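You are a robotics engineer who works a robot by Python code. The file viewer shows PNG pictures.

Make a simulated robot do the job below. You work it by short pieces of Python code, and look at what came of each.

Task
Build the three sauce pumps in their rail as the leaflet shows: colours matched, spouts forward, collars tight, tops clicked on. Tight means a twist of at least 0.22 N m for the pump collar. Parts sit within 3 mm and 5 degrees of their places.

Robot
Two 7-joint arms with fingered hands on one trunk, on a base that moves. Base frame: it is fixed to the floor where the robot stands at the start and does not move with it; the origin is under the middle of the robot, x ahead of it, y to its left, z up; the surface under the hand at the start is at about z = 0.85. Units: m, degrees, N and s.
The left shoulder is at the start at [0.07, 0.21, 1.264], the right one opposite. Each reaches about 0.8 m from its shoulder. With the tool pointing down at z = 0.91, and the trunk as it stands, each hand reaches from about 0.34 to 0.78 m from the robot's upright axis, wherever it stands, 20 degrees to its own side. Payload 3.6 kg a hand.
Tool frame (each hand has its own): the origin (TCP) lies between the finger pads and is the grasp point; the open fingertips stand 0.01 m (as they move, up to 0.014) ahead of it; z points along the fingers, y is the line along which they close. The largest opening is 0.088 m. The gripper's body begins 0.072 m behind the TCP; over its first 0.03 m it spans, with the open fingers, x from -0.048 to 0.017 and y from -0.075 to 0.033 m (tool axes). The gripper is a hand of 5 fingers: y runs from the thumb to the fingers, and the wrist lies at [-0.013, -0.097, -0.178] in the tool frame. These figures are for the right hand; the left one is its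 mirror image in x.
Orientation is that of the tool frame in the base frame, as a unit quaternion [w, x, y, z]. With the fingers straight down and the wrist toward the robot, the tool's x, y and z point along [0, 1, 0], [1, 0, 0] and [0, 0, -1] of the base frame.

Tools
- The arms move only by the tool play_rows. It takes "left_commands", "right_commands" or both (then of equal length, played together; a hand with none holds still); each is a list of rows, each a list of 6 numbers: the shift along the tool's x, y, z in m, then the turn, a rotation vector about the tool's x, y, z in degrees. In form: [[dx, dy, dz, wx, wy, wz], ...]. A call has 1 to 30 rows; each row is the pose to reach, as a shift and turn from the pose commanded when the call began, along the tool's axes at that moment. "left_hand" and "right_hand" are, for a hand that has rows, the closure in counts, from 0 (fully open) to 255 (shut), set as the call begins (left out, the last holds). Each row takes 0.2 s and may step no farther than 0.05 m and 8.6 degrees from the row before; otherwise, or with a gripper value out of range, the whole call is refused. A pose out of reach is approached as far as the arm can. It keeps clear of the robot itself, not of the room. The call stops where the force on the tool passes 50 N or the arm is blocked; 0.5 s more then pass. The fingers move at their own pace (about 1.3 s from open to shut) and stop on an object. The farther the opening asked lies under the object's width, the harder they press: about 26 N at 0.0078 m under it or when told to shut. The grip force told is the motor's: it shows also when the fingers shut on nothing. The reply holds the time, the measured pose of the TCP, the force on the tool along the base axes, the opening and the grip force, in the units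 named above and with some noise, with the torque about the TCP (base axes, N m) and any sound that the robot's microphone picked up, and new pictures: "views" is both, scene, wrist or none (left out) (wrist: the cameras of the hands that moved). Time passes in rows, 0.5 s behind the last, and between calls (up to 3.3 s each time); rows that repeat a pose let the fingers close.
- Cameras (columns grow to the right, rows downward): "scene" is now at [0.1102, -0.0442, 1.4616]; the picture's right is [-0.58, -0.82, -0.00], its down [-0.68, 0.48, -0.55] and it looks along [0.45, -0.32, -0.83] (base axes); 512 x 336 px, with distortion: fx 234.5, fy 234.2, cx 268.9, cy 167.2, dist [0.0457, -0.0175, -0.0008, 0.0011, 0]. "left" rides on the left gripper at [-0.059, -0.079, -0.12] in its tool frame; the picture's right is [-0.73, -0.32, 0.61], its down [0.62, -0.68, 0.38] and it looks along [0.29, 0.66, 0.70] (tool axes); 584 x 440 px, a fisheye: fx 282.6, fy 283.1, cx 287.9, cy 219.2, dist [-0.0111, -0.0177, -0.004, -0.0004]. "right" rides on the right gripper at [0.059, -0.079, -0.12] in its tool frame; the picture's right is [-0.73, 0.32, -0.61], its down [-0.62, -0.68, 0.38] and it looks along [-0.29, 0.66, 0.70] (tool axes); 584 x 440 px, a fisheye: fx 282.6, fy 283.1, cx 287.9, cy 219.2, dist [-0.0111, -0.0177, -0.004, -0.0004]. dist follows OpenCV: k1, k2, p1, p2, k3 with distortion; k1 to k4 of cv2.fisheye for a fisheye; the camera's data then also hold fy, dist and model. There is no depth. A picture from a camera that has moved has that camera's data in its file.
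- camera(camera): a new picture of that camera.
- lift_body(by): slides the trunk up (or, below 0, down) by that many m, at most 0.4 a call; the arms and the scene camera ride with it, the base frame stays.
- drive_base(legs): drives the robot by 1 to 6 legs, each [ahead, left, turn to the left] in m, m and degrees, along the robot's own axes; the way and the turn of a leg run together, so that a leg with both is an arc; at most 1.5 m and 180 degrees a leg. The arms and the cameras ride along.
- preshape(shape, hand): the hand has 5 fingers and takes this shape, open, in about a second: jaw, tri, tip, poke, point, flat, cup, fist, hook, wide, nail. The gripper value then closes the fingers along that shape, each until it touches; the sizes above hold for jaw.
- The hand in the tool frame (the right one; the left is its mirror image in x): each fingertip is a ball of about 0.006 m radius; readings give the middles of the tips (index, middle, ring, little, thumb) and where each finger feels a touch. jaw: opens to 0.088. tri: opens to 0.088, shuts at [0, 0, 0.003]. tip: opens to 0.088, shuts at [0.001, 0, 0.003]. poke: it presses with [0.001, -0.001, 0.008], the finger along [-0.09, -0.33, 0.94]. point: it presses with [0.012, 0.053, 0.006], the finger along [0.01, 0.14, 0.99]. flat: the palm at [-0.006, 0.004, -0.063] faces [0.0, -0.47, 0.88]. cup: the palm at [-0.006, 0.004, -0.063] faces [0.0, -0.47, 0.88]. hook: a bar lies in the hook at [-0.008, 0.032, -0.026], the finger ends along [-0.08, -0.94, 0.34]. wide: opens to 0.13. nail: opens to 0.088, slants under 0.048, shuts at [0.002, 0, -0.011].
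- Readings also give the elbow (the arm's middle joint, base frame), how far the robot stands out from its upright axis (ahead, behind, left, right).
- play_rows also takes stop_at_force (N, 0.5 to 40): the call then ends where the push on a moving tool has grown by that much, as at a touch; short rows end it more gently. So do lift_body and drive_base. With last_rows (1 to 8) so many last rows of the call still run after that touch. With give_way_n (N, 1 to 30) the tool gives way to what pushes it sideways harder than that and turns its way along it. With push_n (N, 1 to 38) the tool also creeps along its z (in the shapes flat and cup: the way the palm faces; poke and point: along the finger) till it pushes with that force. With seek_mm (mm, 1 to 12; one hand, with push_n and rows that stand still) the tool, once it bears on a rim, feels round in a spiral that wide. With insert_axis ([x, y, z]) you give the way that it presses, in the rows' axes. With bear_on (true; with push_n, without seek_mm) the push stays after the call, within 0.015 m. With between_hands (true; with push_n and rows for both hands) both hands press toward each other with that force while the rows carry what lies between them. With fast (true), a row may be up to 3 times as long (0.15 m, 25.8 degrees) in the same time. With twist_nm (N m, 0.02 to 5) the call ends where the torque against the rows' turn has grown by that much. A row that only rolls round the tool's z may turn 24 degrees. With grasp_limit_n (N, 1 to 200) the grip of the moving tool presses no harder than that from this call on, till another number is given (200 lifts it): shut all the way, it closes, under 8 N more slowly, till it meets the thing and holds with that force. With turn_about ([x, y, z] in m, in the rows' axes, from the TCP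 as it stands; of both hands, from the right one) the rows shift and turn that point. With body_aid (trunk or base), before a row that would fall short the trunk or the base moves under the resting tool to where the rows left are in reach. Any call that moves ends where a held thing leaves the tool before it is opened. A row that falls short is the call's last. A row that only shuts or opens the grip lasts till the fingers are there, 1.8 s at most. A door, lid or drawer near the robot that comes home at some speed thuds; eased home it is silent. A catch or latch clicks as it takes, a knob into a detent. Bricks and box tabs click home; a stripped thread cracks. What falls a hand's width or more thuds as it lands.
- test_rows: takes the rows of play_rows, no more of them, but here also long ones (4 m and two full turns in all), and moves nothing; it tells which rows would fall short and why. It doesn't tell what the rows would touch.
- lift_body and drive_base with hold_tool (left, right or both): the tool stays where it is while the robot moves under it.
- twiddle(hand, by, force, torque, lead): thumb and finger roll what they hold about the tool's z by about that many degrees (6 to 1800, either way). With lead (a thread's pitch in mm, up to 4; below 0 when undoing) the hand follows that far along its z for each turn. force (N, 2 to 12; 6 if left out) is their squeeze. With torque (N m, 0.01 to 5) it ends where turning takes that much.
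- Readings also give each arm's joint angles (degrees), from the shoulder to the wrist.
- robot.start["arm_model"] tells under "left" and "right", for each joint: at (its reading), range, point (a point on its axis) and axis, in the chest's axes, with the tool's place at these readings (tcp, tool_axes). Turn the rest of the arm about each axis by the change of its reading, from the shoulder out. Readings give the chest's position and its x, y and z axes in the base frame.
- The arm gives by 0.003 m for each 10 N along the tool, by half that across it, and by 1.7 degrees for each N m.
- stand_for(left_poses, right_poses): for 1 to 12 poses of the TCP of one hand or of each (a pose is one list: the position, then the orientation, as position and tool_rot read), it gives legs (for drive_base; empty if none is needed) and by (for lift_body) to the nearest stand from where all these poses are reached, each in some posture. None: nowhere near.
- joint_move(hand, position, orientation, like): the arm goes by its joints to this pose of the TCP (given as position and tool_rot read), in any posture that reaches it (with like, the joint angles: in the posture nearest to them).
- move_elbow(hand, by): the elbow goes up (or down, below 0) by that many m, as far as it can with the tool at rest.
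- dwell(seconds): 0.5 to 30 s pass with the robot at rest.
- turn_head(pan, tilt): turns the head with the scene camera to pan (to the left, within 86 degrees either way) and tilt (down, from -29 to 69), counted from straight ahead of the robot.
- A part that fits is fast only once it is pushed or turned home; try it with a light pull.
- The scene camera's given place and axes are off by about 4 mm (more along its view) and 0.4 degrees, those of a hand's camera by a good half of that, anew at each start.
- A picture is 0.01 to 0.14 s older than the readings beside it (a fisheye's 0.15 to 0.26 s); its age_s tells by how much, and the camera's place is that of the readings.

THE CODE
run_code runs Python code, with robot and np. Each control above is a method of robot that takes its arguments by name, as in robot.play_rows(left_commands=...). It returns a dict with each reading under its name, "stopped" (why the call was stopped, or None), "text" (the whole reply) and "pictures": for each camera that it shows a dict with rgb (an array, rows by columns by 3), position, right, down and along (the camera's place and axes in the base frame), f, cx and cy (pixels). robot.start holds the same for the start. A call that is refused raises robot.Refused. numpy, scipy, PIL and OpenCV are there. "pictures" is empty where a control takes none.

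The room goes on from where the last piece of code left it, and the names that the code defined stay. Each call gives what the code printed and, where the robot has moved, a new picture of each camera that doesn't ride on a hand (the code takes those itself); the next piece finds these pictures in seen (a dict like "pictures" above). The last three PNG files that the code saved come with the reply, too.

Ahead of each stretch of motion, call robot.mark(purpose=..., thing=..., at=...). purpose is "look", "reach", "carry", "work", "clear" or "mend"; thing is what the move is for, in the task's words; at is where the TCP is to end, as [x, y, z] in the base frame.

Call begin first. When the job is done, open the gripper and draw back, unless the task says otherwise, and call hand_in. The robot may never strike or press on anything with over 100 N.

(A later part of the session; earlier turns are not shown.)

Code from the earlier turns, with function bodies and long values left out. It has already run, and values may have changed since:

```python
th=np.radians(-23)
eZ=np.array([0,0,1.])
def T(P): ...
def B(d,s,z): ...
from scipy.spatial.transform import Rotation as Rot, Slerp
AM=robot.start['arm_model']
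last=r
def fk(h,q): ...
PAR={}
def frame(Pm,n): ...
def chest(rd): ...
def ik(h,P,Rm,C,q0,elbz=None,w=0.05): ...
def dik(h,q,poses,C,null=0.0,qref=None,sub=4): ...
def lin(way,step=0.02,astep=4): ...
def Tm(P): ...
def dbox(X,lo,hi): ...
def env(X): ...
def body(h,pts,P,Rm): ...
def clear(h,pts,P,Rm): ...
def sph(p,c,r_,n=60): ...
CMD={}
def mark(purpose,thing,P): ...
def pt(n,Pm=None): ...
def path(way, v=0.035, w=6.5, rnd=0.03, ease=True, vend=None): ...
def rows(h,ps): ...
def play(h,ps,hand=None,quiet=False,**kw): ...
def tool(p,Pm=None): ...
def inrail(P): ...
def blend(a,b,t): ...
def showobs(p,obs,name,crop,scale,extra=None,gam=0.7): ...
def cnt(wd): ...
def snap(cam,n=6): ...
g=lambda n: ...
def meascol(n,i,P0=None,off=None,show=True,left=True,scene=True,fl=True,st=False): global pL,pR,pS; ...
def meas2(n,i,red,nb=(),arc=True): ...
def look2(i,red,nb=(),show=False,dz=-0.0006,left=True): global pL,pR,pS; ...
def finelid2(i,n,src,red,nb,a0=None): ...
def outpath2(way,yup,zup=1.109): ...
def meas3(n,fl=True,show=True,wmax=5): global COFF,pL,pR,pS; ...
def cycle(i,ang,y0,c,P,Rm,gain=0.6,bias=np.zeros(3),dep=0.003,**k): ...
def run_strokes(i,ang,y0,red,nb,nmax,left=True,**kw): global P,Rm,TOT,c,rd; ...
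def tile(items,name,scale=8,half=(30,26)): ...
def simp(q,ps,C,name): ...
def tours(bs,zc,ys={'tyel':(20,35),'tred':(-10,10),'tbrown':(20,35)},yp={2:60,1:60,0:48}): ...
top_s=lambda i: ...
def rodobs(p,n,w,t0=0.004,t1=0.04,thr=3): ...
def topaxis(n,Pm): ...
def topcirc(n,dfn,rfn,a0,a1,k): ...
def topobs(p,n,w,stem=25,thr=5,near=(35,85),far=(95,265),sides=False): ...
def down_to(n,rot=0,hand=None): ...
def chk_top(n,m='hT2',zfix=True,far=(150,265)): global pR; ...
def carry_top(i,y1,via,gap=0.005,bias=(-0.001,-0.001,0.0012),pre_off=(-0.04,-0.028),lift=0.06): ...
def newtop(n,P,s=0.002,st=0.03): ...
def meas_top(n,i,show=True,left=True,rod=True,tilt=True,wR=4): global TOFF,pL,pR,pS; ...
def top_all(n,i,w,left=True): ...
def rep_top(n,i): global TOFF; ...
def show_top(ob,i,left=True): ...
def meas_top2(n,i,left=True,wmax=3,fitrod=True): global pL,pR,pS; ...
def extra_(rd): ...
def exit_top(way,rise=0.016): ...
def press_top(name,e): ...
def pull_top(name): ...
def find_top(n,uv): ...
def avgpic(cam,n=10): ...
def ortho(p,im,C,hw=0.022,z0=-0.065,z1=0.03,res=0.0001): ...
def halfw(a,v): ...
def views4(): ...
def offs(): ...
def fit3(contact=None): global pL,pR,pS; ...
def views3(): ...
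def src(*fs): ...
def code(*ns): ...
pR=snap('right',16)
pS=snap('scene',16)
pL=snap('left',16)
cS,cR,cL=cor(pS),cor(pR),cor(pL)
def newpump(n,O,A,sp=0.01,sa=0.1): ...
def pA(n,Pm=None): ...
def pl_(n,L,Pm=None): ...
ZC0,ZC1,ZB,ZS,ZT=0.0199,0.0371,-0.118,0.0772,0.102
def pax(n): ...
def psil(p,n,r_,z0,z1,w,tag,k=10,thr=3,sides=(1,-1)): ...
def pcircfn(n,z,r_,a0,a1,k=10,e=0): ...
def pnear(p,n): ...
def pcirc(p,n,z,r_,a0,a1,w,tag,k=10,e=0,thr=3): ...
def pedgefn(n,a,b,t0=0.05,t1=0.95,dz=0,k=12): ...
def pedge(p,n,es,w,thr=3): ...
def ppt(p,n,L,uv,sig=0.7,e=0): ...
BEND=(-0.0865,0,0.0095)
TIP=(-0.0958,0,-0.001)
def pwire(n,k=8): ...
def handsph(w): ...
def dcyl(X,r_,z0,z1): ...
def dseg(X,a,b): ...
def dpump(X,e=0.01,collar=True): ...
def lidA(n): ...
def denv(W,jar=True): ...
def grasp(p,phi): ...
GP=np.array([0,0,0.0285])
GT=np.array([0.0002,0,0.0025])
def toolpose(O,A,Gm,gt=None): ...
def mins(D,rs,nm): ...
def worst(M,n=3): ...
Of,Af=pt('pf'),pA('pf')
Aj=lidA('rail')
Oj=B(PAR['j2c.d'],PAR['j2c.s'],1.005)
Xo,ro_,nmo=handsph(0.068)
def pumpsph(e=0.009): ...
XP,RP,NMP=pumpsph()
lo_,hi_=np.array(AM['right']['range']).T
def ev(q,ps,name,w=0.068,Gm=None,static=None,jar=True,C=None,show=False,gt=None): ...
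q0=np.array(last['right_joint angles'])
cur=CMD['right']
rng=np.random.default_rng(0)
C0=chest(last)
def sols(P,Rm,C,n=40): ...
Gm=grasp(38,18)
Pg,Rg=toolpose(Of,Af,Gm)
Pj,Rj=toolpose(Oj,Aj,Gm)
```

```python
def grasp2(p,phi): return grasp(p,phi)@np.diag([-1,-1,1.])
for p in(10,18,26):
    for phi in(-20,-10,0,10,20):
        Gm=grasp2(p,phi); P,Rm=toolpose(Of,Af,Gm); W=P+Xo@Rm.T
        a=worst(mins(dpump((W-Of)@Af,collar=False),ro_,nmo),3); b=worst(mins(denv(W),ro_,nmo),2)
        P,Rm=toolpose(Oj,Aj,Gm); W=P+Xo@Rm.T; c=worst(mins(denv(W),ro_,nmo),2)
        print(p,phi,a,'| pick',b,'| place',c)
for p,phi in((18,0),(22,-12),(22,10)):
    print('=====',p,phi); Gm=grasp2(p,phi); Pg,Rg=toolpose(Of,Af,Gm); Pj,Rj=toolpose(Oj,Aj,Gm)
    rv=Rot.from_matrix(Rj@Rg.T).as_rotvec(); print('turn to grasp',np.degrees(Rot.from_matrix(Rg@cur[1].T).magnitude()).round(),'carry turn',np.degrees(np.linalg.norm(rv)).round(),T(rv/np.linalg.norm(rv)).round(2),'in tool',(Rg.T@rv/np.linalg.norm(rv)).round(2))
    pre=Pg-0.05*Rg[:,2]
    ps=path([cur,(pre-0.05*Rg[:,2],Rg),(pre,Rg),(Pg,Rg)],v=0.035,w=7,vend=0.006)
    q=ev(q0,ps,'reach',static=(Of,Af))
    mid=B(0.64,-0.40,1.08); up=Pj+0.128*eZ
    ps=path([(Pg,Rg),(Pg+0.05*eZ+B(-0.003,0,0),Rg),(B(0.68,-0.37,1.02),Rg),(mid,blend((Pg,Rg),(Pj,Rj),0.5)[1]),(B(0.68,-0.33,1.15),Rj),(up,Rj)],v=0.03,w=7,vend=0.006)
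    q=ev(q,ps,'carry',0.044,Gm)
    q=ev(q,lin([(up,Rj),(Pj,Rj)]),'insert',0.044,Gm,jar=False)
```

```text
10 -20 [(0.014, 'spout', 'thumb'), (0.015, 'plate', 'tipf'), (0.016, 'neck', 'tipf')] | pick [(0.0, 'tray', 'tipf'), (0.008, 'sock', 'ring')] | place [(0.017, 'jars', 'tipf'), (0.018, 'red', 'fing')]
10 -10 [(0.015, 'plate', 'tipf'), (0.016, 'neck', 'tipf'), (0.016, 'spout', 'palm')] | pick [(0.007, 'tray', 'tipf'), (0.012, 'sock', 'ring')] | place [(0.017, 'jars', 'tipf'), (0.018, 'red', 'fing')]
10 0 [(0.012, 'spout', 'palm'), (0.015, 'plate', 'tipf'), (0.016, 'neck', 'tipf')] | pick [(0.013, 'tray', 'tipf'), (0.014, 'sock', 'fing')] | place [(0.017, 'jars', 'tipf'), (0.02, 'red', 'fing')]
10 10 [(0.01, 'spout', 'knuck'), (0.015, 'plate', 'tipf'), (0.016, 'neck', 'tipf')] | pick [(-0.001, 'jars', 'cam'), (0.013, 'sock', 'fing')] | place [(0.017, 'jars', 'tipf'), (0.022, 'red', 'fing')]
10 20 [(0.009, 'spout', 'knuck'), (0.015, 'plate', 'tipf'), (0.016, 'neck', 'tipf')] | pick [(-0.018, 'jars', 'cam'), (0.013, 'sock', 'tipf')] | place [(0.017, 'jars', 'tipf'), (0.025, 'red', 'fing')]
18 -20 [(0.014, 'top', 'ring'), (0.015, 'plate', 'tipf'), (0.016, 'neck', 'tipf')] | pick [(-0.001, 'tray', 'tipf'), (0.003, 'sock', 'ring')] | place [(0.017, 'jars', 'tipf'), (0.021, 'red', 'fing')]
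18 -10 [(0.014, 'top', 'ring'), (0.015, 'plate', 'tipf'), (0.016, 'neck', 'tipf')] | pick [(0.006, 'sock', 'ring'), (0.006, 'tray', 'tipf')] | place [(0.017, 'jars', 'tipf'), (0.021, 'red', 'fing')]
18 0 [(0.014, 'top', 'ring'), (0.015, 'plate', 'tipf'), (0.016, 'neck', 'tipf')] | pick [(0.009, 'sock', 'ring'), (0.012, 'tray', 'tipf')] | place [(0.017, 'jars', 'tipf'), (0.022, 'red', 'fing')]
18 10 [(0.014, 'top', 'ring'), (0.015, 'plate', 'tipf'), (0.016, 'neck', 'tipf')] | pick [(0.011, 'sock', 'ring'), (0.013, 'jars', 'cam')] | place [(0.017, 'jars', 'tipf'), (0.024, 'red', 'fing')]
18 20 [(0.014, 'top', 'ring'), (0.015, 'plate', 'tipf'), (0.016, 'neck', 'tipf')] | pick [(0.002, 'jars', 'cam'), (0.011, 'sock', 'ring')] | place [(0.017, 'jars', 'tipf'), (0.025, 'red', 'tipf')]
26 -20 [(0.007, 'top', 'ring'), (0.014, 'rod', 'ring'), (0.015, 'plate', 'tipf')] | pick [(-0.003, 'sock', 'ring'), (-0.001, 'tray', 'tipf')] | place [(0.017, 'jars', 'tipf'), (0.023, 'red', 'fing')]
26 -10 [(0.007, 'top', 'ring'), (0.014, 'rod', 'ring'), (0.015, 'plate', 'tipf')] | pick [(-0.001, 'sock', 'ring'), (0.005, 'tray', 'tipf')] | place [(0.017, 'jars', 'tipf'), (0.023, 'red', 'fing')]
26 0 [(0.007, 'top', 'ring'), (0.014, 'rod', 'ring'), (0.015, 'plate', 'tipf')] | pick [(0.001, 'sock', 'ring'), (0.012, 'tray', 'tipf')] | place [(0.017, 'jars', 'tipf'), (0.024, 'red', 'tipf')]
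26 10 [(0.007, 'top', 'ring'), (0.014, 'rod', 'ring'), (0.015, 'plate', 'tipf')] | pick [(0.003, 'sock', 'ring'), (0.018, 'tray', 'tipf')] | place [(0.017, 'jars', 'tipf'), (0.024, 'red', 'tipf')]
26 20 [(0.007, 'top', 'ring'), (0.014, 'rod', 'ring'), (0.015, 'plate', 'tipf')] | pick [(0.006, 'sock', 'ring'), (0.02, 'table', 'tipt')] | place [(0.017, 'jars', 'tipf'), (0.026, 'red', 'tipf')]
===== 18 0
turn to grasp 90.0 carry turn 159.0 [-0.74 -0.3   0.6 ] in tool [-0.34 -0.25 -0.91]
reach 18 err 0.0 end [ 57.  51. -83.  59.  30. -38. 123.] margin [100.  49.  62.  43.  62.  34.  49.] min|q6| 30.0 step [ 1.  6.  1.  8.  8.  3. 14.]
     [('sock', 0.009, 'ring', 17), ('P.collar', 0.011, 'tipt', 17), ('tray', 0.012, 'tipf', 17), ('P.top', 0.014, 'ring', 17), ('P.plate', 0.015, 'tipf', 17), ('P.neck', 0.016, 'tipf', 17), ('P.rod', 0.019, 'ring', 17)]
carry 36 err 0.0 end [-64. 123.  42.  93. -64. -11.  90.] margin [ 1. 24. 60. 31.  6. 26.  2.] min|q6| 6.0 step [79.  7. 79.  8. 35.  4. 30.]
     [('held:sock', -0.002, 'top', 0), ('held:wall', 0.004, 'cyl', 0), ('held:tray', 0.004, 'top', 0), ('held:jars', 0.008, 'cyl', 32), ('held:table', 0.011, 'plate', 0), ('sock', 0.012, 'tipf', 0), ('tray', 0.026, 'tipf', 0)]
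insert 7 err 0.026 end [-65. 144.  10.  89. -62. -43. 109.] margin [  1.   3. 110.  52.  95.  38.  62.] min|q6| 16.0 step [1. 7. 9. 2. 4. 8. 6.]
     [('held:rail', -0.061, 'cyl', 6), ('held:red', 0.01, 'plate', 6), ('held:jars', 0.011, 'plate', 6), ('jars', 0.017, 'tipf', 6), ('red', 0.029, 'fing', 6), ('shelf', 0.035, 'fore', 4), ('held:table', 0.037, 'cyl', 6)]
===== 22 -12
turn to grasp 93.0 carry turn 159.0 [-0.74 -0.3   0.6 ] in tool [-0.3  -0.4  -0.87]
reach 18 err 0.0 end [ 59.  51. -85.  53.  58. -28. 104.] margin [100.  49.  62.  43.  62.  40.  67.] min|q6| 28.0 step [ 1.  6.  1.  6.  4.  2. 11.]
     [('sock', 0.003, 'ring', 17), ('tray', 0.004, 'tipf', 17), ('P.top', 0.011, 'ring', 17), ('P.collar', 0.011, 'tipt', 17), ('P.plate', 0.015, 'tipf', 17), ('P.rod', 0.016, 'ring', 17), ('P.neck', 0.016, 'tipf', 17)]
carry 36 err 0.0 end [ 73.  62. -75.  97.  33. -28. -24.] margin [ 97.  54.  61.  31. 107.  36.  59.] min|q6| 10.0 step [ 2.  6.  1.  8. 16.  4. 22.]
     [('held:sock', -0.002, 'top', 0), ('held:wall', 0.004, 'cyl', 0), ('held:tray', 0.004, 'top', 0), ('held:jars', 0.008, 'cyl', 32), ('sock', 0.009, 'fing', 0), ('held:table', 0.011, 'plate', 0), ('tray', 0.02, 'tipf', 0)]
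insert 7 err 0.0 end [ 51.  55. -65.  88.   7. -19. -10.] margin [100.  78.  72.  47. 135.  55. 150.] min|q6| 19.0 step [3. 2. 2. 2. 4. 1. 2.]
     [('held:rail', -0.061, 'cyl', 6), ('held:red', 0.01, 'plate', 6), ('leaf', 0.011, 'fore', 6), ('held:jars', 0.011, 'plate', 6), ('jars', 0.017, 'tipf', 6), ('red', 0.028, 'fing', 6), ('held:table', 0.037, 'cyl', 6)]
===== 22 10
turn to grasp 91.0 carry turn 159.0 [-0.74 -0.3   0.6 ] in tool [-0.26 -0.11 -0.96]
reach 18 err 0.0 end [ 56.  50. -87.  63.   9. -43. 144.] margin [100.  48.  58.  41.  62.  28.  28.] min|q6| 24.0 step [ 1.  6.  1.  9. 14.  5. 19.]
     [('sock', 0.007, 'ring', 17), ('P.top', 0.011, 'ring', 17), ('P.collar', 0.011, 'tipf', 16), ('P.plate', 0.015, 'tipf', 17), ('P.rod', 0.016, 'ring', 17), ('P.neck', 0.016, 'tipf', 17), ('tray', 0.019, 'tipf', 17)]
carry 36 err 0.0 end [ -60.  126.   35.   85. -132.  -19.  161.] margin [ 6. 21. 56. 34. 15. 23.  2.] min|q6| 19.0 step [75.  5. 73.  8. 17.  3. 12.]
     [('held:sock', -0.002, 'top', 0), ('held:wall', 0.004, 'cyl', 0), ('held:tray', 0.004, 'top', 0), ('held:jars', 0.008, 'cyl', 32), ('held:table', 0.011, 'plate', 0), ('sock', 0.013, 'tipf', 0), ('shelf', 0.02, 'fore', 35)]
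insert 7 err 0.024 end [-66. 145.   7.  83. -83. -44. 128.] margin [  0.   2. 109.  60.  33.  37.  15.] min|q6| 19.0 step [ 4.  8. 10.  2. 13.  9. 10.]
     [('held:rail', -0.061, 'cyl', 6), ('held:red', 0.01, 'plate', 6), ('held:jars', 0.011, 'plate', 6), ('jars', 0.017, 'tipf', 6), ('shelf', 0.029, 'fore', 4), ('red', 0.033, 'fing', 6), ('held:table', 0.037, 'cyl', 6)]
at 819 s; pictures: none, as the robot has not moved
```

```python
def fkb(q,C=None): C=C or chest(last); p,R_,pts,_=fk('right',q); return C[0]+C[1]@p,C[1]@R_
def carry_pump(start,q,Gm,Oj,Aj,gt=None,lift=0.128,verbose=True):
    Pg,Rg=start; Pj,Rj=toolpose(Oj,Aj,Gm,gt); up=Pj+lift*eZ; C=chest(last)
    W1=(Pg+0.045*eZ+B(-0.003,0,0),Rg); W2=(B(0.70,-0.385,1.02),Rg); W3=(B(0.70,-0.30,up[2]),Rj)
    qa=dik('right',q,lin([start,W1,W2]),C)[-1][0]
    qb,e,_=ik('right',*W3,C,np.array([70,62,-78,92,30,-28,-20.]))
    mids=[]
    for t in np.linspace(0,1,9)[1:-1]:
        Rt_=fkb(qa+(qb-qa)*t,C)[1]; s=t
        Pt=W2[0]*(1-s)+W3[0]*s+np.sin(np.pi*t)*B(-0.025,-0.045,0.025); mids.append((Pt,Rt_))
    if verbose: print('qa',qa.round(0),'qb',qb.round(0),e)
    return path([start,W1],v=0.012,vend=0.012)+path([W1,W2]+mids+[W3,(up,Rj)],v=0.028,w=6.5,vend=0.005),(Pj,Rj)
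for p,phi in((17,3),(18,-3)):
    Gm=grasp2(p,phi); Pg,Rg=toolpose(Of,Af,Gm); pre=Pg-0.04*Rg[:,2]
    ps=path([cur,(pre-0.05*Rg[:,2],Rg),(pre,Rg)],v=0.035,w=7,vend=0.008)
    q=ev(q0,ps,'reach',static=(Of,Af)); q=ev(q,lin([(pre,Rg),(Pg,Rg)],0.008),'in',static=(Of,Af))
    ps,(Pj,Rj)=carry_pump((Pg,Rg),q,Gm,Oj,Aj)
    q1=ev(q,ps[:4],'lift',0.044,Gm); q1=ev(q1,ps[4:],'carry',0.044,Gm,show=p==17)
    q1=ev(q1,lin([ps[-1],(Pj,Rj)]),'insert',0.044,Gm,jar=False,show=p==17)
```

```text
reach 16 err 0.0 end [ 58.  58. -82.  72.  26. -46. 126.] margin [100.  49.  61.  42.  63.  31.  46.] min|q6| 29.0 step [ 1.  4.  1.  6. 10.  4. 15.]
     [('sock', 0.023, 'tipf', 15), ('P.plate', 0.026, 'tipf', 15), ('P.collar', 0.026, 'tipt', 15), ('P.spout', 0.033, 'tipf', 15), ('P.neck', 0.034, 'tipf', 15), ('P.rod', 0.043, 'tipf', 15), ('P.top', 0.045, 'tipf', 15)]
in 5 err 0.0 end [ 57.  50. -83.  60.  25. -41. 126.] margin [112.  73.  64.  58. 138.  36.  46.] min|q6| 41.0 step [0. 2. 0. 3. 0. 1. 0.]
     [('sock', 0.01, 'tipf', 2), ('P.collar', 0.011, 'tipf', 3), ('tray', 0.015, 'tipf', 4), ('P.plate', 0.015, 'tipf', 4), ('P.top', 0.015, 'ring', 4), ('P.neck', 0.016, 'tipf', 4), ('P.rod', 0.019, 'ring', 4)]
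qa [ 64.  74. -80.  93.  34. -55. 120.] qb [  91.   83. -102.   96.  -13.   14.   19.] 5.755429652917641e-08
lift 4 err 0.0 end [ 60.  54. -82.  67.  28. -46. 124.] margin [110.  74.  64.  59. 136.  35.  46.] min|q6| 42.0 step [1. 1. 0. 2. 1. 1. 1.]
     [('held:tray', -0.005, 'top', 0), ('held:sock', -0.002, 'top', 0), ('held:table', 0.002, 'plate', 0), ('held:wall', 0.003, 'cyl', 0), ('sock', 0.008, 'fing', 0), ('tray', 0.019, 'tipf', 0), ('jars', 0.03, 'cam', 0)]
0 [ 0.755 -0.34   0.937] [ 60.  55. -82.  69.  28. -47. 123.] elb [ 0.37 -0.44  1.19]
1 [ 0.748 -0.345  0.947] [ 61.  58. -82.  73.  29. -48. 123.] elb [ 0.36 -0.45  1.2 ]
2 [ 0.736 -0.355  0.965] [ 61.  62. -82.  78.  29. -50. 123.] elb [ 0.35 -0.47  1.21]
3 [ 0.722 -0.366  0.986] [ 62.  67. -81.  85.  31. -52. 122.] elb [ 0.34 -0.49  1.22]
4 [ 0.709 -0.378  1.007] [ 63.  71. -81.  90.  32. -54. 121.] elb [ 0.33 -0.51  1.24]
5 [ 0.7   -0.385  1.023] [ 64.  75. -81.  94.  32. -53. 119.] elb [ 0.31 -0.52  1.24]
6 [ 0.696 -0.388  1.033] [ 64.  77. -81.  96.  30. -51. 115.] elb [ 0.31 -0.52  1.25]
7 [ 0.692 -0.39   1.042] [ 65.  80. -81.  98.  28. -48. 111.] elb [ 0.3  -0.53  1.25]
8 [ 0.689 -0.392  1.051] [ 65.  82. -82.  99.  26. -44. 107.] elb [ 0.29 -0.54  1.26]
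9 [ 0.687 -0.393  1.059] [ 65.  83. -82. 101.  24. -41. 104.] elb [ 0.28 -0.54  1.26]
10 [ 0.684 -0.395  1.068] [ 65.  85. -82. 102.  21. -38. 100.] elb [ 0.27 -0.55  1.27]
11 [ 0.682 -0.395  1.076] [ 65.  87. -82. 103.  19. -35.  96.] elb [ 0.27 -0.55  1.27]
12 [ 0.68  -0.395  1.083] [ 66.  88. -82. 104.  17. -32.  92.] elb [ 0.26 -0.55  1.27]
13 [ 0.678 -0.395  1.091] [ 66.  89. -82. 104.  15. -29.  88.] elb [ 0.26 -0.55  1.28]
14 [ 0.677 -0.394  1.098] [ 66.  90. -82. 104.  13. -26.  84.] elb [ 0.25 -0.56  1.28]
15 [ 0.676 -0.392  1.104] [ 66.  91. -82. 105.  10. -23.  81.] elb [ 0.25 -0.56  1.28]
16 [ 0.676 -0.389  1.111] [ 66.  91. -82. 105.   8. -20.  77.] elb [ 0.25 -0.56  1.28]
17 [ 0.675 -0.387  1.117] [ 66.  92. -82. 105.   5. -17.  74.] elb [ 0.25 -0.56  1.28]
18 [ 0.676 -0.382  1.122] [ 66.  92. -81. 105.   2. -15.  71.] elb [ 0.25 -0.56  1.28]
19 [ 0.676 -0.378  1.127] [ 66.  92. -81. 105.  -1. -12.  68.] elb [ 0.25 -0.56  1.28]
20 [ 0.677 -0.373  1.132] [ 67.  92. -81. 104.  -4.  -9.  65.] elb [ 0.25 -0.56  1.28]
21 [ 0.679 -0.367  1.136] [ 67.  91. -81. 104.  -8.  -7.  63.] elb [ 0.25 -0.56  1.28]
22 [ 0.68  -0.361  1.14 ] [ 67.  91. -81. 103. -13.  -4.  62.] elb [ 0.25 -0.56  1.28]
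23 [ 0.682 -0.354  1.144] [ 69.  90. -82. 103. -22.  -2.  66.] elb [ 0.25 -0.56  1.28]
24 [ 0.684 -0.346  1.147] [ 51.  89. -64. 102. -22.   1.  59.] elb [ 0.26 -0.55  1.28]
25 [ 0.687 -0.338  1.15 ] [ 44.  88. -56. 101. -20.   3.  50.] elb [ 0.26 -0.55  1.27]
26 [ 0.69  -0.33   1.153] [ 46.  87. -57. 100. -25.   6.  49.] elb [ 0.26 -0.55  1.27]
27 [ 0.693 -0.322  1.156] [ 47.  86. -57.  99. -28.   9.  46.] elb [ 0.27 -0.55  1.27]
28 [ 0.696 -0.313  1.159] [ 48.  84. -56.  98. -32.  12.  43.] elb [ 0.27 -0.55  1.26]
29 [ 0.699 -0.303  1.161] [ 50.  83. -56.  97. -36.  15.  41.] elb [ 0.28 -0.54  1.26]
30 [ 0.705 -0.284  1.162] [ 54.  80. -59.  96. -43.  15.  46.] elb [ 0.29 -0.53  1.25]
31 [ 0.713 -0.259  1.162] [ 61.  76. -66.  96. -54.  13.  56.] elb [ 0.31 -0.52  1.25]
32 [ 0.722 -0.232  1.162] [ 68.  73. -73.  95. -64.  11.  67.] elb [ 0.33 -0.51  1.25]
33 [ 0.73  -0.206  1.162] [ 75.  69. -82.  93. -74.   9.  79.] elb [ 0.34 -0.5   1.26]
34 [ 0.737 -0.188  1.162] [ 81.  66. -88.  92. -83.   7.  89.] elb [ 0.36 -0.48  1.26]
35 [ 0.74  -0.178  1.162] [ 83.  65. -92.  91. -88.   6.  95.] elb [ 0.36 -0.48  1.27]
carry 36 err 0.001 end [ 83.  65. -92.  91. -88.   6.  95.] margin [87. 55. 55. 39. 76. 27. 49.] min|q6| 1.0 step [17.  5. 18.  6. 11.  3. 12.]
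     [('held:wall', 0.006, 'cyl', 0), ('held:sock', 0.012, 'top', 0), ('held:jars', 0.012, 'cyl', 32), ('held:tray', 0.029, 'plate', 0), ('held:rail', 0.033, 'plate', 0), ('sock', 0.035, 'tipf', 0), ('held:table', 0.043, 'plate', 0)]
0 [ 0.74  -0.178  1.144] [ 80.  64. -91.  91. -85.   4.  91.] elb [ 0.36 -0.48  1.26]
1 [ 0.74  -0.178  1.126] [ 74.  64. -86.  90. -80.   3.  83.] elb [ 0.36 -0.47  1.24]
2 [ 0.74  -0.178  1.108] [ 67.  63. -79.  88. -76.   4.  76.] elb [ 0.36 -0.47  1.23]
3 [ 0.74  -0.178  1.089] [ 59.  61. -71.  87. -73.   5.  69.] elb [ 0.36 -0.47  1.21]
4 [ 0.74  -0.178  1.071] [ 52.  59. -64.  85. -70.   7.  62.] elb [ 0.35 -0.46  1.19]
5 [ 0.74  -0.178  1.053] [ 46.  56. -57.  83. -68.   8.  55.] elb [ 0.35 -0.46  1.17]
6 [ 0.74  -0.178  1.034] [ 41.  53. -51.  81. -66.  10.  49.] elb [ 0.34 -0.45  1.15]
insert 7 err 0.0 end [ 41.  53. -51.  81. -66.  10.  49.] margin [90. 76. 56. 53. 79. 71. 81.] min|q6| 3.0 step [8. 3. 8. 2. 5. 2. 8.]
     [('held:rail', -0.061, 'cyl', 6), ('held:red', 0.01, 'plate', 6), ('held:jars', 0.011, 'plate', 6), ('jars', 0.017, 'tipf', 6), ('red', 0.029, 'fing', 6), ('leaf', 0.03, 'fore', 6), ('held:table', 0.037, 'cyl', 6)]
reach 16 err 0.0 end [ 59.  58. -82.  68.  37. -41. 118.] margin [100.  49.  62.  43.  62.  37.  54.] min|q6| 30.0 step [ 1.  4.  1.  5.  8.  3. 13.]
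     [('sock', 0.019, 'tipf', 15), ('P.collar', 0.026, 'tipt', 15), ('P.plate', 0.027, 'tipf', 15), ('P.neck', 0.034, 'tipf', 15), ('P.spout', 0.037, 'tipf', 15), ('P.rod', 0.042, 'tipf', 15), ('tray', 0.045, 'tipf', 15)]
in 5 err 0.0 end [ 58.  51. -83.  57.  36. -36. 118.] margin [111.  74.  64.  55. 127.  41.  54.] min|q6| 36.0 step [0. 2. 0. 2. 0. 1. 0.]
     [('sock', 0.008, 'ring', 4), ('tray', 0.01, 'tipf', 4), ('P.collar', 0.011, 'tipf', 3), ('P.top', 0.014, 'ring', 4), ('P.plate', 0.015, 'tipf', 4), ('P.neck', 0.016, 'tipf', 4), ('P.rod', 0.019, 'ring', 4)]
qa [ 65.  75. -80.  90.  43. -50. 115.] qb [  40.   81.  -45.  100.  107.  -12. -104.] 1.5285831821276914e-07
lift 4 err 0.0 end [ 60.  55. -82.  65.  38. -41. 117.] margin [110.  74.  64.  57. 126.  40.  54.] min|q6| 37.0 step [1. 1. 0. 2. 1. 1. 0.]
     [('held:tray', -0.005, 'top', 0), ('held:sock', -0.002, 'top', 0), ('held:table', 0.002, 'plate', 0), ('held:wall', 0.003, 'cyl', 0), ('sock', 0.008, 'fing', 0), ('tray', 0.016, 'tipf', 0), ('table', 0.032, 'tipf', 0)]
carry 38 err 0.0 end [ 71.  64. -75.  95.  49. -15. -45.] margin [94. 61. 63. 44. 48. 32. 55.] min|q6| 7.0 step [ 7.  5.  7.  6. 24.  3. 25.]
     [('held:wall', 0.006, 'cyl', 0), ('held:sock', 0.012, 'top', 0), ('held:jars', 0.012, 'cyl', 34), ('held:tray', 0.029, 'plate', 0), ('shelf', 0.032, 'wrist', 20), ('sock', 0.033, 'tipf', 0), ('held:rail', 0.033, 'plate', 0)]
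insert 7 err 0.0 end [ 47.  55. -61.  85.  29.  -5. -39.] margin [103.  78.  74.  50. 119.  67. 129.] min|q6| 5.0 step [4. 2. 2. 2. 4. 2. 2.]
     [('held:rail', -0.061, 'cyl', 6), ('held:red', 0.01, 'plate', 6), ('held:jars', 0.011, 'plate', 6), ('jars', 0.017, 'tipf', 6), ('leaf', 0.023, 'fore', 6), ('red', 0.028, 'fing', 6), ('held:table', 0.037, 'cyl', 6)]
at 819 s; pictures: none, as the robot has not moved
```

```python
def ikelb(P,Rm,q,z): return ik('right',P,Rm,chest(last),np.array(q,float),elbz=z,w=0.5)[0]
def carry_pump(start,q,Gm,Oj,Aj,gt=None,lift=0.128,verbose=True,elb=1.28):
    Pg,Rg=start; Pj,Rj=toolpose(Oj,Aj,Gm,gt); up=Pj+lift*eZ; C=chest(last)
    W1=(Pg+0.045*eZ+B(-0.003,0,0),Rg); W2=(B(0.70,-0.385,1.02),Rg); W3=(B(0.715,-0.27,up[2]),Rj)
    qa=dik('right',q,lin([start,W1,W2]),C)[-1][0]
    qb=ikelb(*W3,[70,70,-78,95,40,-22,-35.],elb)
    mids=[]
    for t in np.linspace(0,1,9)[1:-1]:
        Rt_=fkb(qa+(qb-qa)*t,C)[1]; s=t
        Pt=W2[0]*(1-s)+W3[0]*s+np.sin(np.pi*t)*B(-0.02,-0.035,0.02); mids.append((Pt,Rt_))
    if verbose: print('qa',qa.round(0),'qb',qb.round(0))
    return path([start,W1],v=0.012,vend=0.012)+path([W1,W2]+mids+[W3,(up,Rj)],v=0.028,w=6.5,vend=0.005),(Pj,Rj)
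for p,phi in((14,-8),(12,-12),(16,-12),(12,-16)):
    print('=====',p,phi)
    Gm=grasp2(p,phi); Pg,Rg=toolpose(Of,Af,Gm); pre=Pg-0.04*Rg[:,2]
    ps=path([cur,(pre-0.05*Rg[:,2],Rg),(pre,Rg)],v=0.035,w=7,vend=0.008)
    q=ev(q0,ps,'reach',0.062,static=(Of,Af)); q=ev(q,lin([(pre,Rg),(Pg,Rg)],0.008),'in',0.062,static=(Of,Af))
    ps,(Pj,Rj)=carry_pump((Pg,Rg),q,Gm,Oj,Aj)
    q1=ev(q,ps[:4],'lift',0.044,Gm); q1=ev(q1,ps[4:],'carry',0.044,Gm)
    q2=ev(q1,lin([ps[-1],(Pj,Rj)]),'insert',0.044,Gm,jar=False)
    q1=ikelb(*ps[-1],q1,1.32); print('elbow up',q1.round(0)); q2=ev(q1,lin([ps[-1],(Pj,Rj)]),'insert hi',0.044,Gm,jar=False)
```

```text
012, 'cyl', 31), ('held:tray', 0.029, 'plate', 0), ('sock', 0.031, 'tipf', 0), ('held:rail', 0.033, 'plate', 0), ('held:table', 0.043, 'plate', 0)]
insert 7 err 0.0 end [ 49.  55. -68.  87. -30. -13.  20.] margin [ 92.  78.  57.  47. 134.  63. 152.] min|q6| 13.0 step [5. 2. 4. 2. 5. 1. 3.]
     [('held:rail', -0.061, 'cyl', 6), ('held:red', 0.01, 'plate', 6), ('held:jars', 0.011, 'plate', 6), ('leaf', 0.012, 'fore', 6), ('jars', 0.017, 'tipf', 6), ('red', 0.026, 'fing', 6), ('held:table', 0.037, 'cyl', 6)]
elbow up [ 106.   60. -125.   98.  -21.  -20.   41.]
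insert hi 7 err 0.0 end [  78.   56. -110.   87.  -51.  -25.   60.] margin [ 68.  79.  25.  47. 113.  56. 112.] min|q6| 21.0 step [5. 1. 3. 2. 4. 1. 3.]
     [('held:rail', -0.061, 'cyl', 6), ('held:red', 0.01, 'plate', 6), ('held:jars', 0.011, 'plate', 6), ('jars', 0.017, 'tipf', 6), ('leaf', 0.025, 'fore', 6), ('red', 0.026, 'fing', 6), ('held:table', 0.037, 'cyl', 6)]
===== 12 -12
reach 16 err 0.0 end [ 64.  54. -83.  56.  63. -42.  92.] margin [100.  49.  64.  43.  62.  35.  80.] min|q6| 37.0 step [ 1.  4.  0.  5.  5.  2. 10.]
     [('sock', 0.018, 'tipf', 15), ('P.plate', 0.023, 'tipf', 15), ('P.collar', 0.024, 'tipf', 15), ('P.spout', 0.025, 'thumb', 15), ('P.neck', 0.031, 'tipf', 15), ('tray', 0.041, 'tipf', 15), ('P.rod', 0.041, 'tipf', 15)]
in 6 err 0.0 end [ 62.  47. -83.  47.  63. -38.  90.] margin [106.  70.  64.  45. 101.  39.  80.] min|q6| 38.0 step [0. 1. 0. 2. 0. 1. 0.]
     [('tray', 0.006, 'tipf', 5), ('P.collar', 0.008, 'tipf', 4), ('sock', 0.01, 'tipf', 2), ('P.neck', 0.013, 'tipf', 4), ('P.plate', 0.015, 'tipf', 5), ('P.spout', 0.019, 'palm', 5), ('P.top', 0.019, 'ring', 5)]
qa [ 70.  72. -82.  82.  62. -54.  97.] qb [  90.   77. -104.  104.  -15.  -16.   22.]
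lift 4 err 0.0 end [ 65.  52. -83.  55.  61. -43.  93.] margin [105.  71.  63.  46. 101.  38.  79.] min|q6| 39.0 step [1. 1. 0. 2. 1. 1. 1.]
     [('held:tray', -0.005, 'top', 0), ('held:sock', -0.002, 'top', 0), ('held:table', 0.002, 'plate', 0), ('held:wall', 0.003, 'cyl', 0), ('sock', 0.009, 'fing', 0), ('tray', 0.013, 'tipf', 0), ('table', 0.029, 'tipf', 0)]
carry 35 err 0.0 end [ 82.  63. -93.  99.  -3. -25.   9.] margin [ 88.  63.  54.  35. 103.  28.  75.] min|q6| 17.0 step [1. 5. 1. 6. 3. 3. 4.]
     [('held:wall', 0.006, 'cyl', 0), ('held:sock', 0.012, 'top', 0), ('held:jars', 0.012, 'cyl', 31), ('held:tray', 0.029, 'plate', 0), ('sock', 0.03, 'tipf', 0), ('held:rail', 0.033, 'plate', 0), ('held:table', 0.043, 'plate', 0)]
insert 7 err 0.0 end [ 55.  55. -78.  88. -37. -22.  30.] margin [ 92.  78.  56.  46. 127.  56. 142.] min|q6| 22.0 step [4. 2. 2. 2. 5. 1. 3.]
     [('held:rail', -0.061, 'cyl', 6), ('leaf', 0.004, 'fore', 6), ('held:red', 0.01, 'plate', 6), ('held:jars', 0.011, 'plate', 6), ('jars', 0.017, 'tipf', 6), ('red', 0.024, 'fing', 6), ('held:table', 0.037, 'cyl', 6)]
elbow up [ 106.   59. -125.   99.  -19.  -28.   38.]
insert hi 7 err 0.0 end [  82.   53. -117.   88.  -44.  -33.   57.] margin [ 68.  76.  24.  46. 120.  48. 115.] min|q6| 28.0 step [4. 1. 2. 2. 4. 1. 3.]
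     [('held:rail', -0.061, 'cyl', 6), ('held:red', 0.01, 'plate', 6), ('held:jars', 0.011, 'plate', 6), ('jars', 0.017, 'tipf', 6), ('leaf', 0.018, 'fore', 6), ('red', 0.024, 'fing', 6), ('held:table', 0.037, 'cyl', 6)]
===== 16 -12
reach 16 err 0.0 end [ 63.  56. -84.  59.  61. -38.  97.] margin [100.  49.  63.  43.  62.  40.  75.] min|q6| 34.0 step [ 1.  4.  0.  5.  4.  2. 10.]
     [('sock', 0.015, 'tipf', 15), ('P.collar', 0.024, 'tipt', 15), ('P.plate', 0.026, 'tipf', 15), ('P.spout', 0.03, 'tipt', 15), ('P.neck', 0.032, 'tipf', 15), ('tray', 0.039, 'tipf', 15), ('P.rod', 0.041, 'tipf', 15)]
in 6 err 0.0 end [ 61.  49. -84.  49.  62. -34.  95.] margin [107.  72.  63.  47. 102.  44.  75.] min|q6| 34.0 step [0. 1. 0. 2. 0. 1. 0.]
     [('tray', 0.005, 'tipf', 5), ('sock', 0.007, 'ring', 5), ('P.collar', 0.008, 'tipf', 4), ('P.neck', 0.013, 'tipf', 5), ('P.plate', 0.015, 'tipf', 5), ('P.top', 0.016, 'ring', 5), ('P.rod', 0.02, 'ring', 5)]
qa [ 69.  74. -82.  84.  60. -49. 100.] qb [  89.   77. -100.  104.    6.  -14.    4.]
lift 4 err 0.0 end [ 64.  54. -84.  57.  60. -39.  98.] margin [106.  73.  63.  49. 103.  42.  74.] min|q6| 35.0 step [1. 1. 0. 2. 1. 1. 1.]
     [('held:tray', -0.005, 'top', 0), ('held:sock', -0.002, 'top', 0), ('held:table', 0.002, 'plate', 0), ('held:wall', 0.003, 'cyl', 0), ('sock', 0.008, 'fing', 0), ('tray', 0.012, 'tipf', 0), ('table', 0.028, 'tipf', 0)]
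carry 35 err 0.0 end [ 80.  63. -89.  99.  11. -25.  -3.] margin [ 90.  63.  58.  38. 104.  32.  71.] min|q6| 16.0 step [1. 5. 1. 6. 2. 3. 4.]
     [('held:wall', 0.006, 'cyl', 0), ('held:sock', 0.012, 'top', 0), ('held:jars', 0.012, 'cyl', 31), ('sock', 0.029, 'tipf', 0), ('held:tray', 0.029, 'plate', 0), ('held:rail', 0.033, 'plate', 0), ('held:table', 0.043, 'plate', 0)]
insert 7 err 0.0 end [ 53.  55. -72.  88. -21. -19.  16.] margin [ 94.  78.  60.  46. 143.  57. 156.] min|q6| 19.0 step [4. 2. 3. 2. 5. 1. 3.]
     [('held:rail', -0.061, 'cyl', 6), ('leaf', 0.007, 'fore', 6), ('held:red', 0.01, 'plate', 6), ('held:jars', 0.011, 'plate', 6), ('jars', 0.017, 'tipf', 6), ('red', 0.026, 'fing', 6), ('held:table', 0.037, 'cyl', 6)]
elbow up [ 106.   59. -123.   99.   -8.  -24.   30.]
insert hi 7 err 0.0 end [  78.   55. -109.   88.  -37.  -27.   49.] margin [ 69.  78.  27.  46. 127.  54. 123.] min|q6| 25.0 step [4. 1. 2. 2. 4. 0. 3.]
     [('held:rail', -0.061, 'cyl', 6), ('held:red', 0.01, 'plate', 6), ('held:jars', 0.011, 'plate', 6), ('jars', 0.017, 'tipf', 6), ('leaf', 0.022, 'fore', 6), ('red', 0.026, 'fing', 6), ('held:table', 0.037, 'cyl', 6)]
===== 12 -16
reach 16 err 0.0 end [ 65.  53. -84.  50.  73. -42.  82.] margin [100.  49.  63.  43.  62.  36.  90.] min|q6| 38.0 step [2. 4. 0. 5. 4. 2. 9.]
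     [('sock', 0.016, 'tipf', 15), ('P.spout', 0.022, 'thumb', 15), ('P.plate', 0.023, 'tipf', 15), ('P.collar', 0.024, 'tipf', 15), ('P.neck', 0.031, 'tipf', 15), ('tray', 0.038, 'tipf', 15), ('P.rod', 0.041, 'tipf', 15)]
in 5 err 0.0 end [ 63.  46. -84.  42.  74. -38.  80.] margin [105.  69.  63.  40.  90.  40.  90.] min|q6| 38.0 step [1. 2. 0. 2. 0. 1. 1.]
     [('tray', 0.003, 'tipf', 4), ('sock', 0.008, 'ring', 4), ('P.collar', 0.008, 'tipf', 3), ('P.neck', 0.013, 'tipf', 4), ('P.plate', 0.015, 'tipf', 4), ('table', 0.019, 'tipf', 4), ('P.spout', 0.019, 'thumb', 2)]
qa [ 72.  72. -83.  79.  69. -53.  91.] qb [  90.   77. -104.  106.  -11.  -22.   19.]
lift 4 err 0.0 end [ 66.  51. -84.  51.  71. -43.  85.] margin [104.  70.  63.  41.  91.  38.  87.] min|q6| 39.0 step [1. 2. 0. 3. 1. 1. 1.]
     [('held:tray', -0.005, 'top', 0), ('held:sock', -0.002, 'top', 0), ('held:table', 0.002, 'plate', 0), ('held:wall', 0.003, 'cyl', 0), ('sock', 0.009, 'fing', 0), ('tray', 0.011, 'tipf', 0), ('table', 0.027, 'tipf', 0)]
carry 35 err 0.0 end [ 82.  61. -92. 100.  -2. -31.   9.] margin [88. 65. 55. 35. 94. 28. 81.] min|q6| 23.0 step [1. 5. 1. 7. 3. 3. 4.]
     [('held:wall', 0.006, 'cyl', 0), ('held:sock', 0.012, 'top', 0), ('held:jars', 0.012, 'cyl', 31), ('sock', 0.028, 'tipf', 0), ('held:tray', 0.029, 'plate', 0), ('held:rail', 0.033, 'plate', 0), ('held:table', 0.043, 'plate', 0)]
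insert 7 err 0.0 end [ 60.  55. -84.  89. -33. -29.  30.] margin [ 92.  78.  56.  45. 131.  50. 142.] min|q6| 29.0 step [3. 1. 1. 2. 4. 0. 3.]
     [('held:rail', -0.061, 'cyl', 6), ('leaf', -0.002, 'fore', 6), ('held:red', 0.01, 'plate', 6), ('held:jars', 0.011, 'plate', 6), ('jars', 0.017, 'tipf', 6), ('red', 0.023, 'fing', 6), ('held:table', 0.037, 'cyl', 6)]
elbow up [ 105.   57. -124.  100.  -13.  -33.   34.]
insert hi 7 err 0.0 end [  83.   52. -118.   89.  -37.  -38.   52.] margin [ 68.  75.  24.  45. 127.  43. 120.] min|q6| 34.0 step [3. 1. 1. 2. 4. 1. 3.]
     [('held:rail', -0.061, 'cyl', 6), ('held:red', 0.01, 'plate', 6), ('held:jars', 0.011, 'plate', 6), ('leaf', 0.015, 'fore', 6), ('jars', 0.017, 'tipf', 6), ('red', 0.023, 'fing', 6), ('held:table', 0.037, 'cyl', 6)]
at 819 s; pictures: none, as the robot has not moved
```

```python
_hs=handsph
def handsph(w,_h=_hs):
    X,r_,n=_h(w); ex=[((-0.023,0.02,-0.033),0.008),((-0.023,0.003,-0.034),0.007),((-0.035,0.016,-0.041),0.008),((-0.033,0.002,-0.042),0.007)]
    return np.vstack([X,[e[0] for e in ex]]),np.r_[r_,[e[1] for e in ex]],n+['ring2']*4
P,Rm=tool(pR); Xs,rs,nm=handsph(0.047); W=P+Xs@Rm.T
showobs(pS,[],'a.png',(350,135,400,185),16,np.vstack([sph(cS,c,r_,30) for c,r_,n in zip(W,rs,nm) if n in('ring2','tipf','tipt')]))
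P,Rm=tool(pL); Xs,rs,nm=handsph(0.0606); W=P+(Xs*[-1,1,1])@Rm.T
showobs(pS,[],'b.png',(60,155,130,220),12,np.vstack([sph(cS,c,r_,30) for c,r_,n in zip(W,rs,nm) if n in('ring2','tipf','tipt')]))
Xo,ro_,nmo=handsph(0.062)
for p in(12,15,18):
    for phi in(-10,-6,-2):
        Gm=grasp2(p,phi); P,Rm=toolpose(Of,Af,Gm); W=P+Xo@Rm.T
        print(p,phi,worst(mins(dpump((W-Of)@Af,collar=False),ro_,nmo),2),worst(mins(denv(W),ro_,nmo),3))
```

```text
12 -10 [(0.013, 'neck', 'tipf'), (0.015, 'plate', 'tipf')] [(0.007, 'sock', 'ring2'), (0.007, 'tray', 'tipf'), (0.023, 'table', 'tipf')]
12 -6 [(0.013, 'neck', 'tipf'), (0.015, 'plate', 'tipf')] [(0.009, 'sock', 'ring2'), (0.009, 'tray', 'tipf'), (0.025, 'table', 'tipf')]
12 -2 [(0.013, 'neck', 'tipf'), (0.015, 'plate', 'tipf')] [(0.01, 'sock', 'ring2'), (0.012, 'tray', 'tipf'), (0.028, 'table', 'tipf')]
15 -10 [(0.013, 'neck', 'tipf'), (0.015, 'plate', 'tipf')] [(0.005, 'sock', 'ring2'), (0.007, 'tray', 'tipf'), (0.023, 'table', 'tipf')]
15 -6 [(0.013, 'neck', 'tipf'), (0.015, 'plate', 'tipf')] [(0.007, 'sock', 'ring2'), (0.009, 'tray', 'tipf'), (0.025, 'table', 'tipf')]
15 -2 [(0.013, 'neck', 'tipf'), (0.015, 'plate', 'tipf')] [(0.008, 'sock', 'ring2'), (0.012, 'tray', 'tipf'), (0.028, 'table', 'tipf')]
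18 -10 [(0.013, 'neck', 'tipf'), (0.014, 'top', 'ring2')] [(0.003, 'sock', 'ring2'), (0.006, 'tray', 'tipf'), (0.022, 'table', 'tipf')]
18 -6 [(0.013, 'neck', 'tipf'), (0.014, 'top', 'ring2')] [(0.005, 'sock', 'ring2'), (0.009, 'tray', 'tipf'), (0.025, 'table', 'tipf')]
18 -2 [(0.013, 'neck', 'tipf'), (0.014, 'top', 'ring2')] [(0.006, 'sock', 'ring2'), (0.011, 'tray', 'tipf'), (0.027, 'table', 'tipf')]
at 819 s; pictures: a.png, b.png
```

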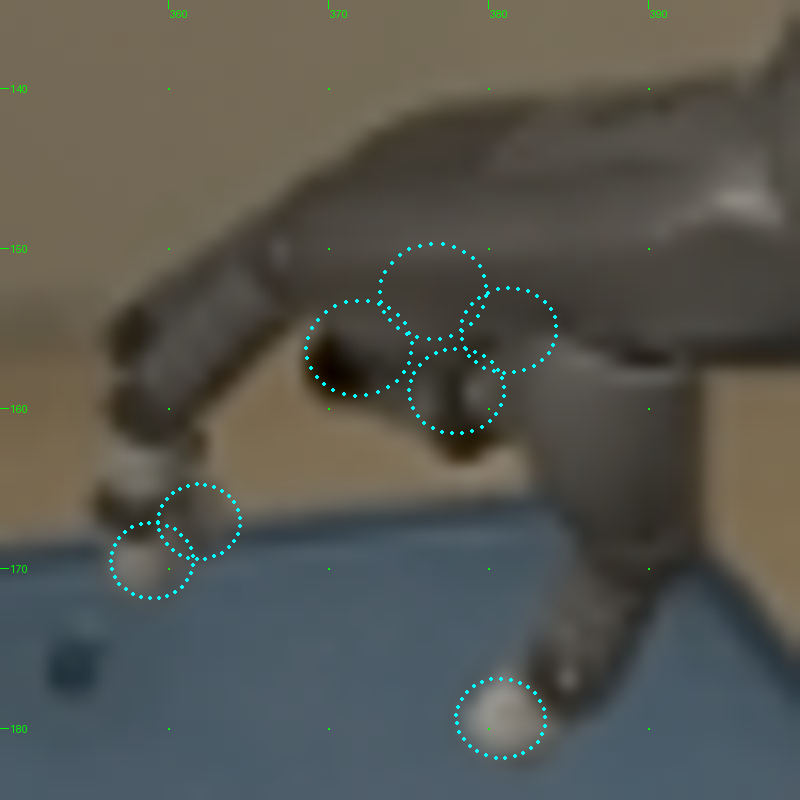

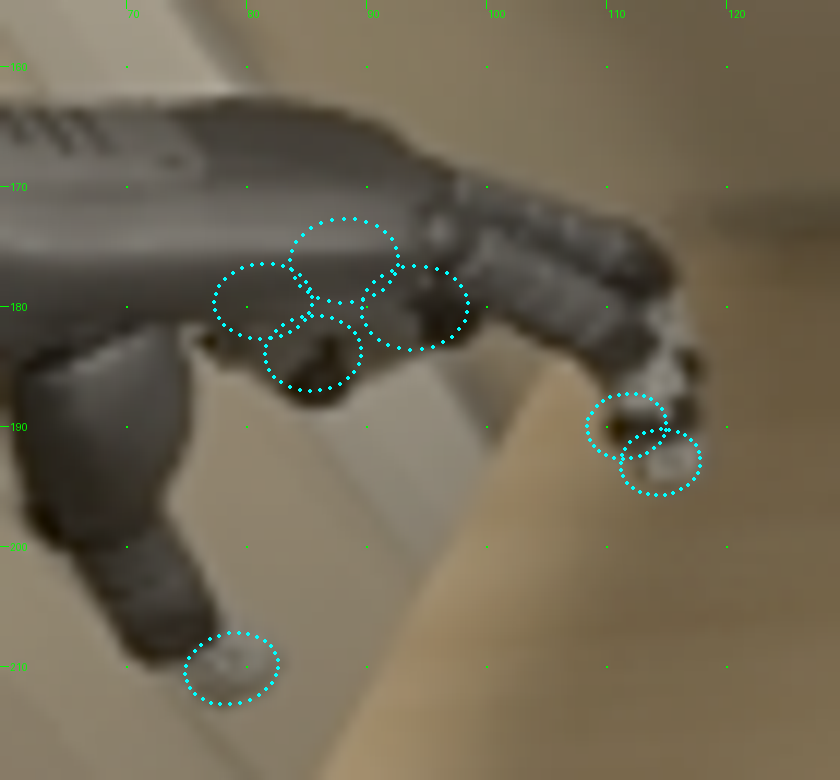

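```python
Gm=grasp2(14,-6); Pg,Rg=toolpose(Of,Af,Gm); pre=Pg-0.036*Rg[:,2]
ps=path([CMD['right'],(pre-0.05*Rg[:,2],Rg),(pre,Rg)],v=0.035,w=7,vend=0.006)
q=ev(q0,ps,'reach',0.062,static=(Of,Af))
tr=robot.test_rows(right_commands=rows('right',ps)); print(tr['text'][:150]); assert 'every row is in reach' in tr['text']
mark('mend','reach for the collar of the fallen caramel pump',Pg)
rd=play('right',ps,cnt(0.062)); print(extra_(rd))
pR=snap('right',10); pS=snap('scene',10); pL=snap('left',10)
showobs(pR,[],'b.png',(100,60,420,400),3.2,pwire('pf')); showobs(pS,[],'a.png',(260,110,380,210),9,pwire('pf'))
```

```text
reach 16 err 0.0 end [ 62.  56. -82.  63.  47. -42. 107.] margin [100.  49.  63.  43.  63.  36.  65.] min|q6| 34.0 step [ 1.  4.  1.  5.  6.  2. 12.]
     [('sock', 0.016, 'tipf', 15), ('P.collar', 0.021, 'tipf', 15), ('P.plate', 0.023, 'tipf', 15), ('P.neck', 0.029, 'tipf', 15), ('P.spout', 0.032, 'tipt', 15), ('P.rod', 0.038, 'tipf', 15), ('tray', 0.041, 'tipf', 15)]
every row is in reach
right fingertips at the last pose, as now bent (base frame): [[0.565, -0.644, 0.919], [0.552, -0.647, 0.912], [0.51, -0.629, 0.9
t=822.4 stop=None right pos=[ 0.747  -0.3557  0.9217] y=[ 0.653 -0.748 -0.12 ] z=[ 0.268  0.376 -0.887] F=[ 0.2 -0.  -0.1] M=[ 0.01 -0.01  0.  ] w=0.0619 ff=0.0
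   q [61.7, 56.4, -83.1, 64.2, 46.6, -42.6, 107.4] elbow [ 0.367 -0.45   1.198] chest [-0.0353 -0.0908  1.2882] {'shelf': (0.159, 'fore'), 'leaf': (0.075, 'fore'), 'wall': (0.088, 'fing')}
    {"right joints allow a turn about the tool's z of": [50.0, -80.0]}
   meas-cmd [-0.0009 -0.0018 -0.0022] [-0.42  0.47  0.25]
[]
at 822 s; pictures: scene, b.png, a.png
```

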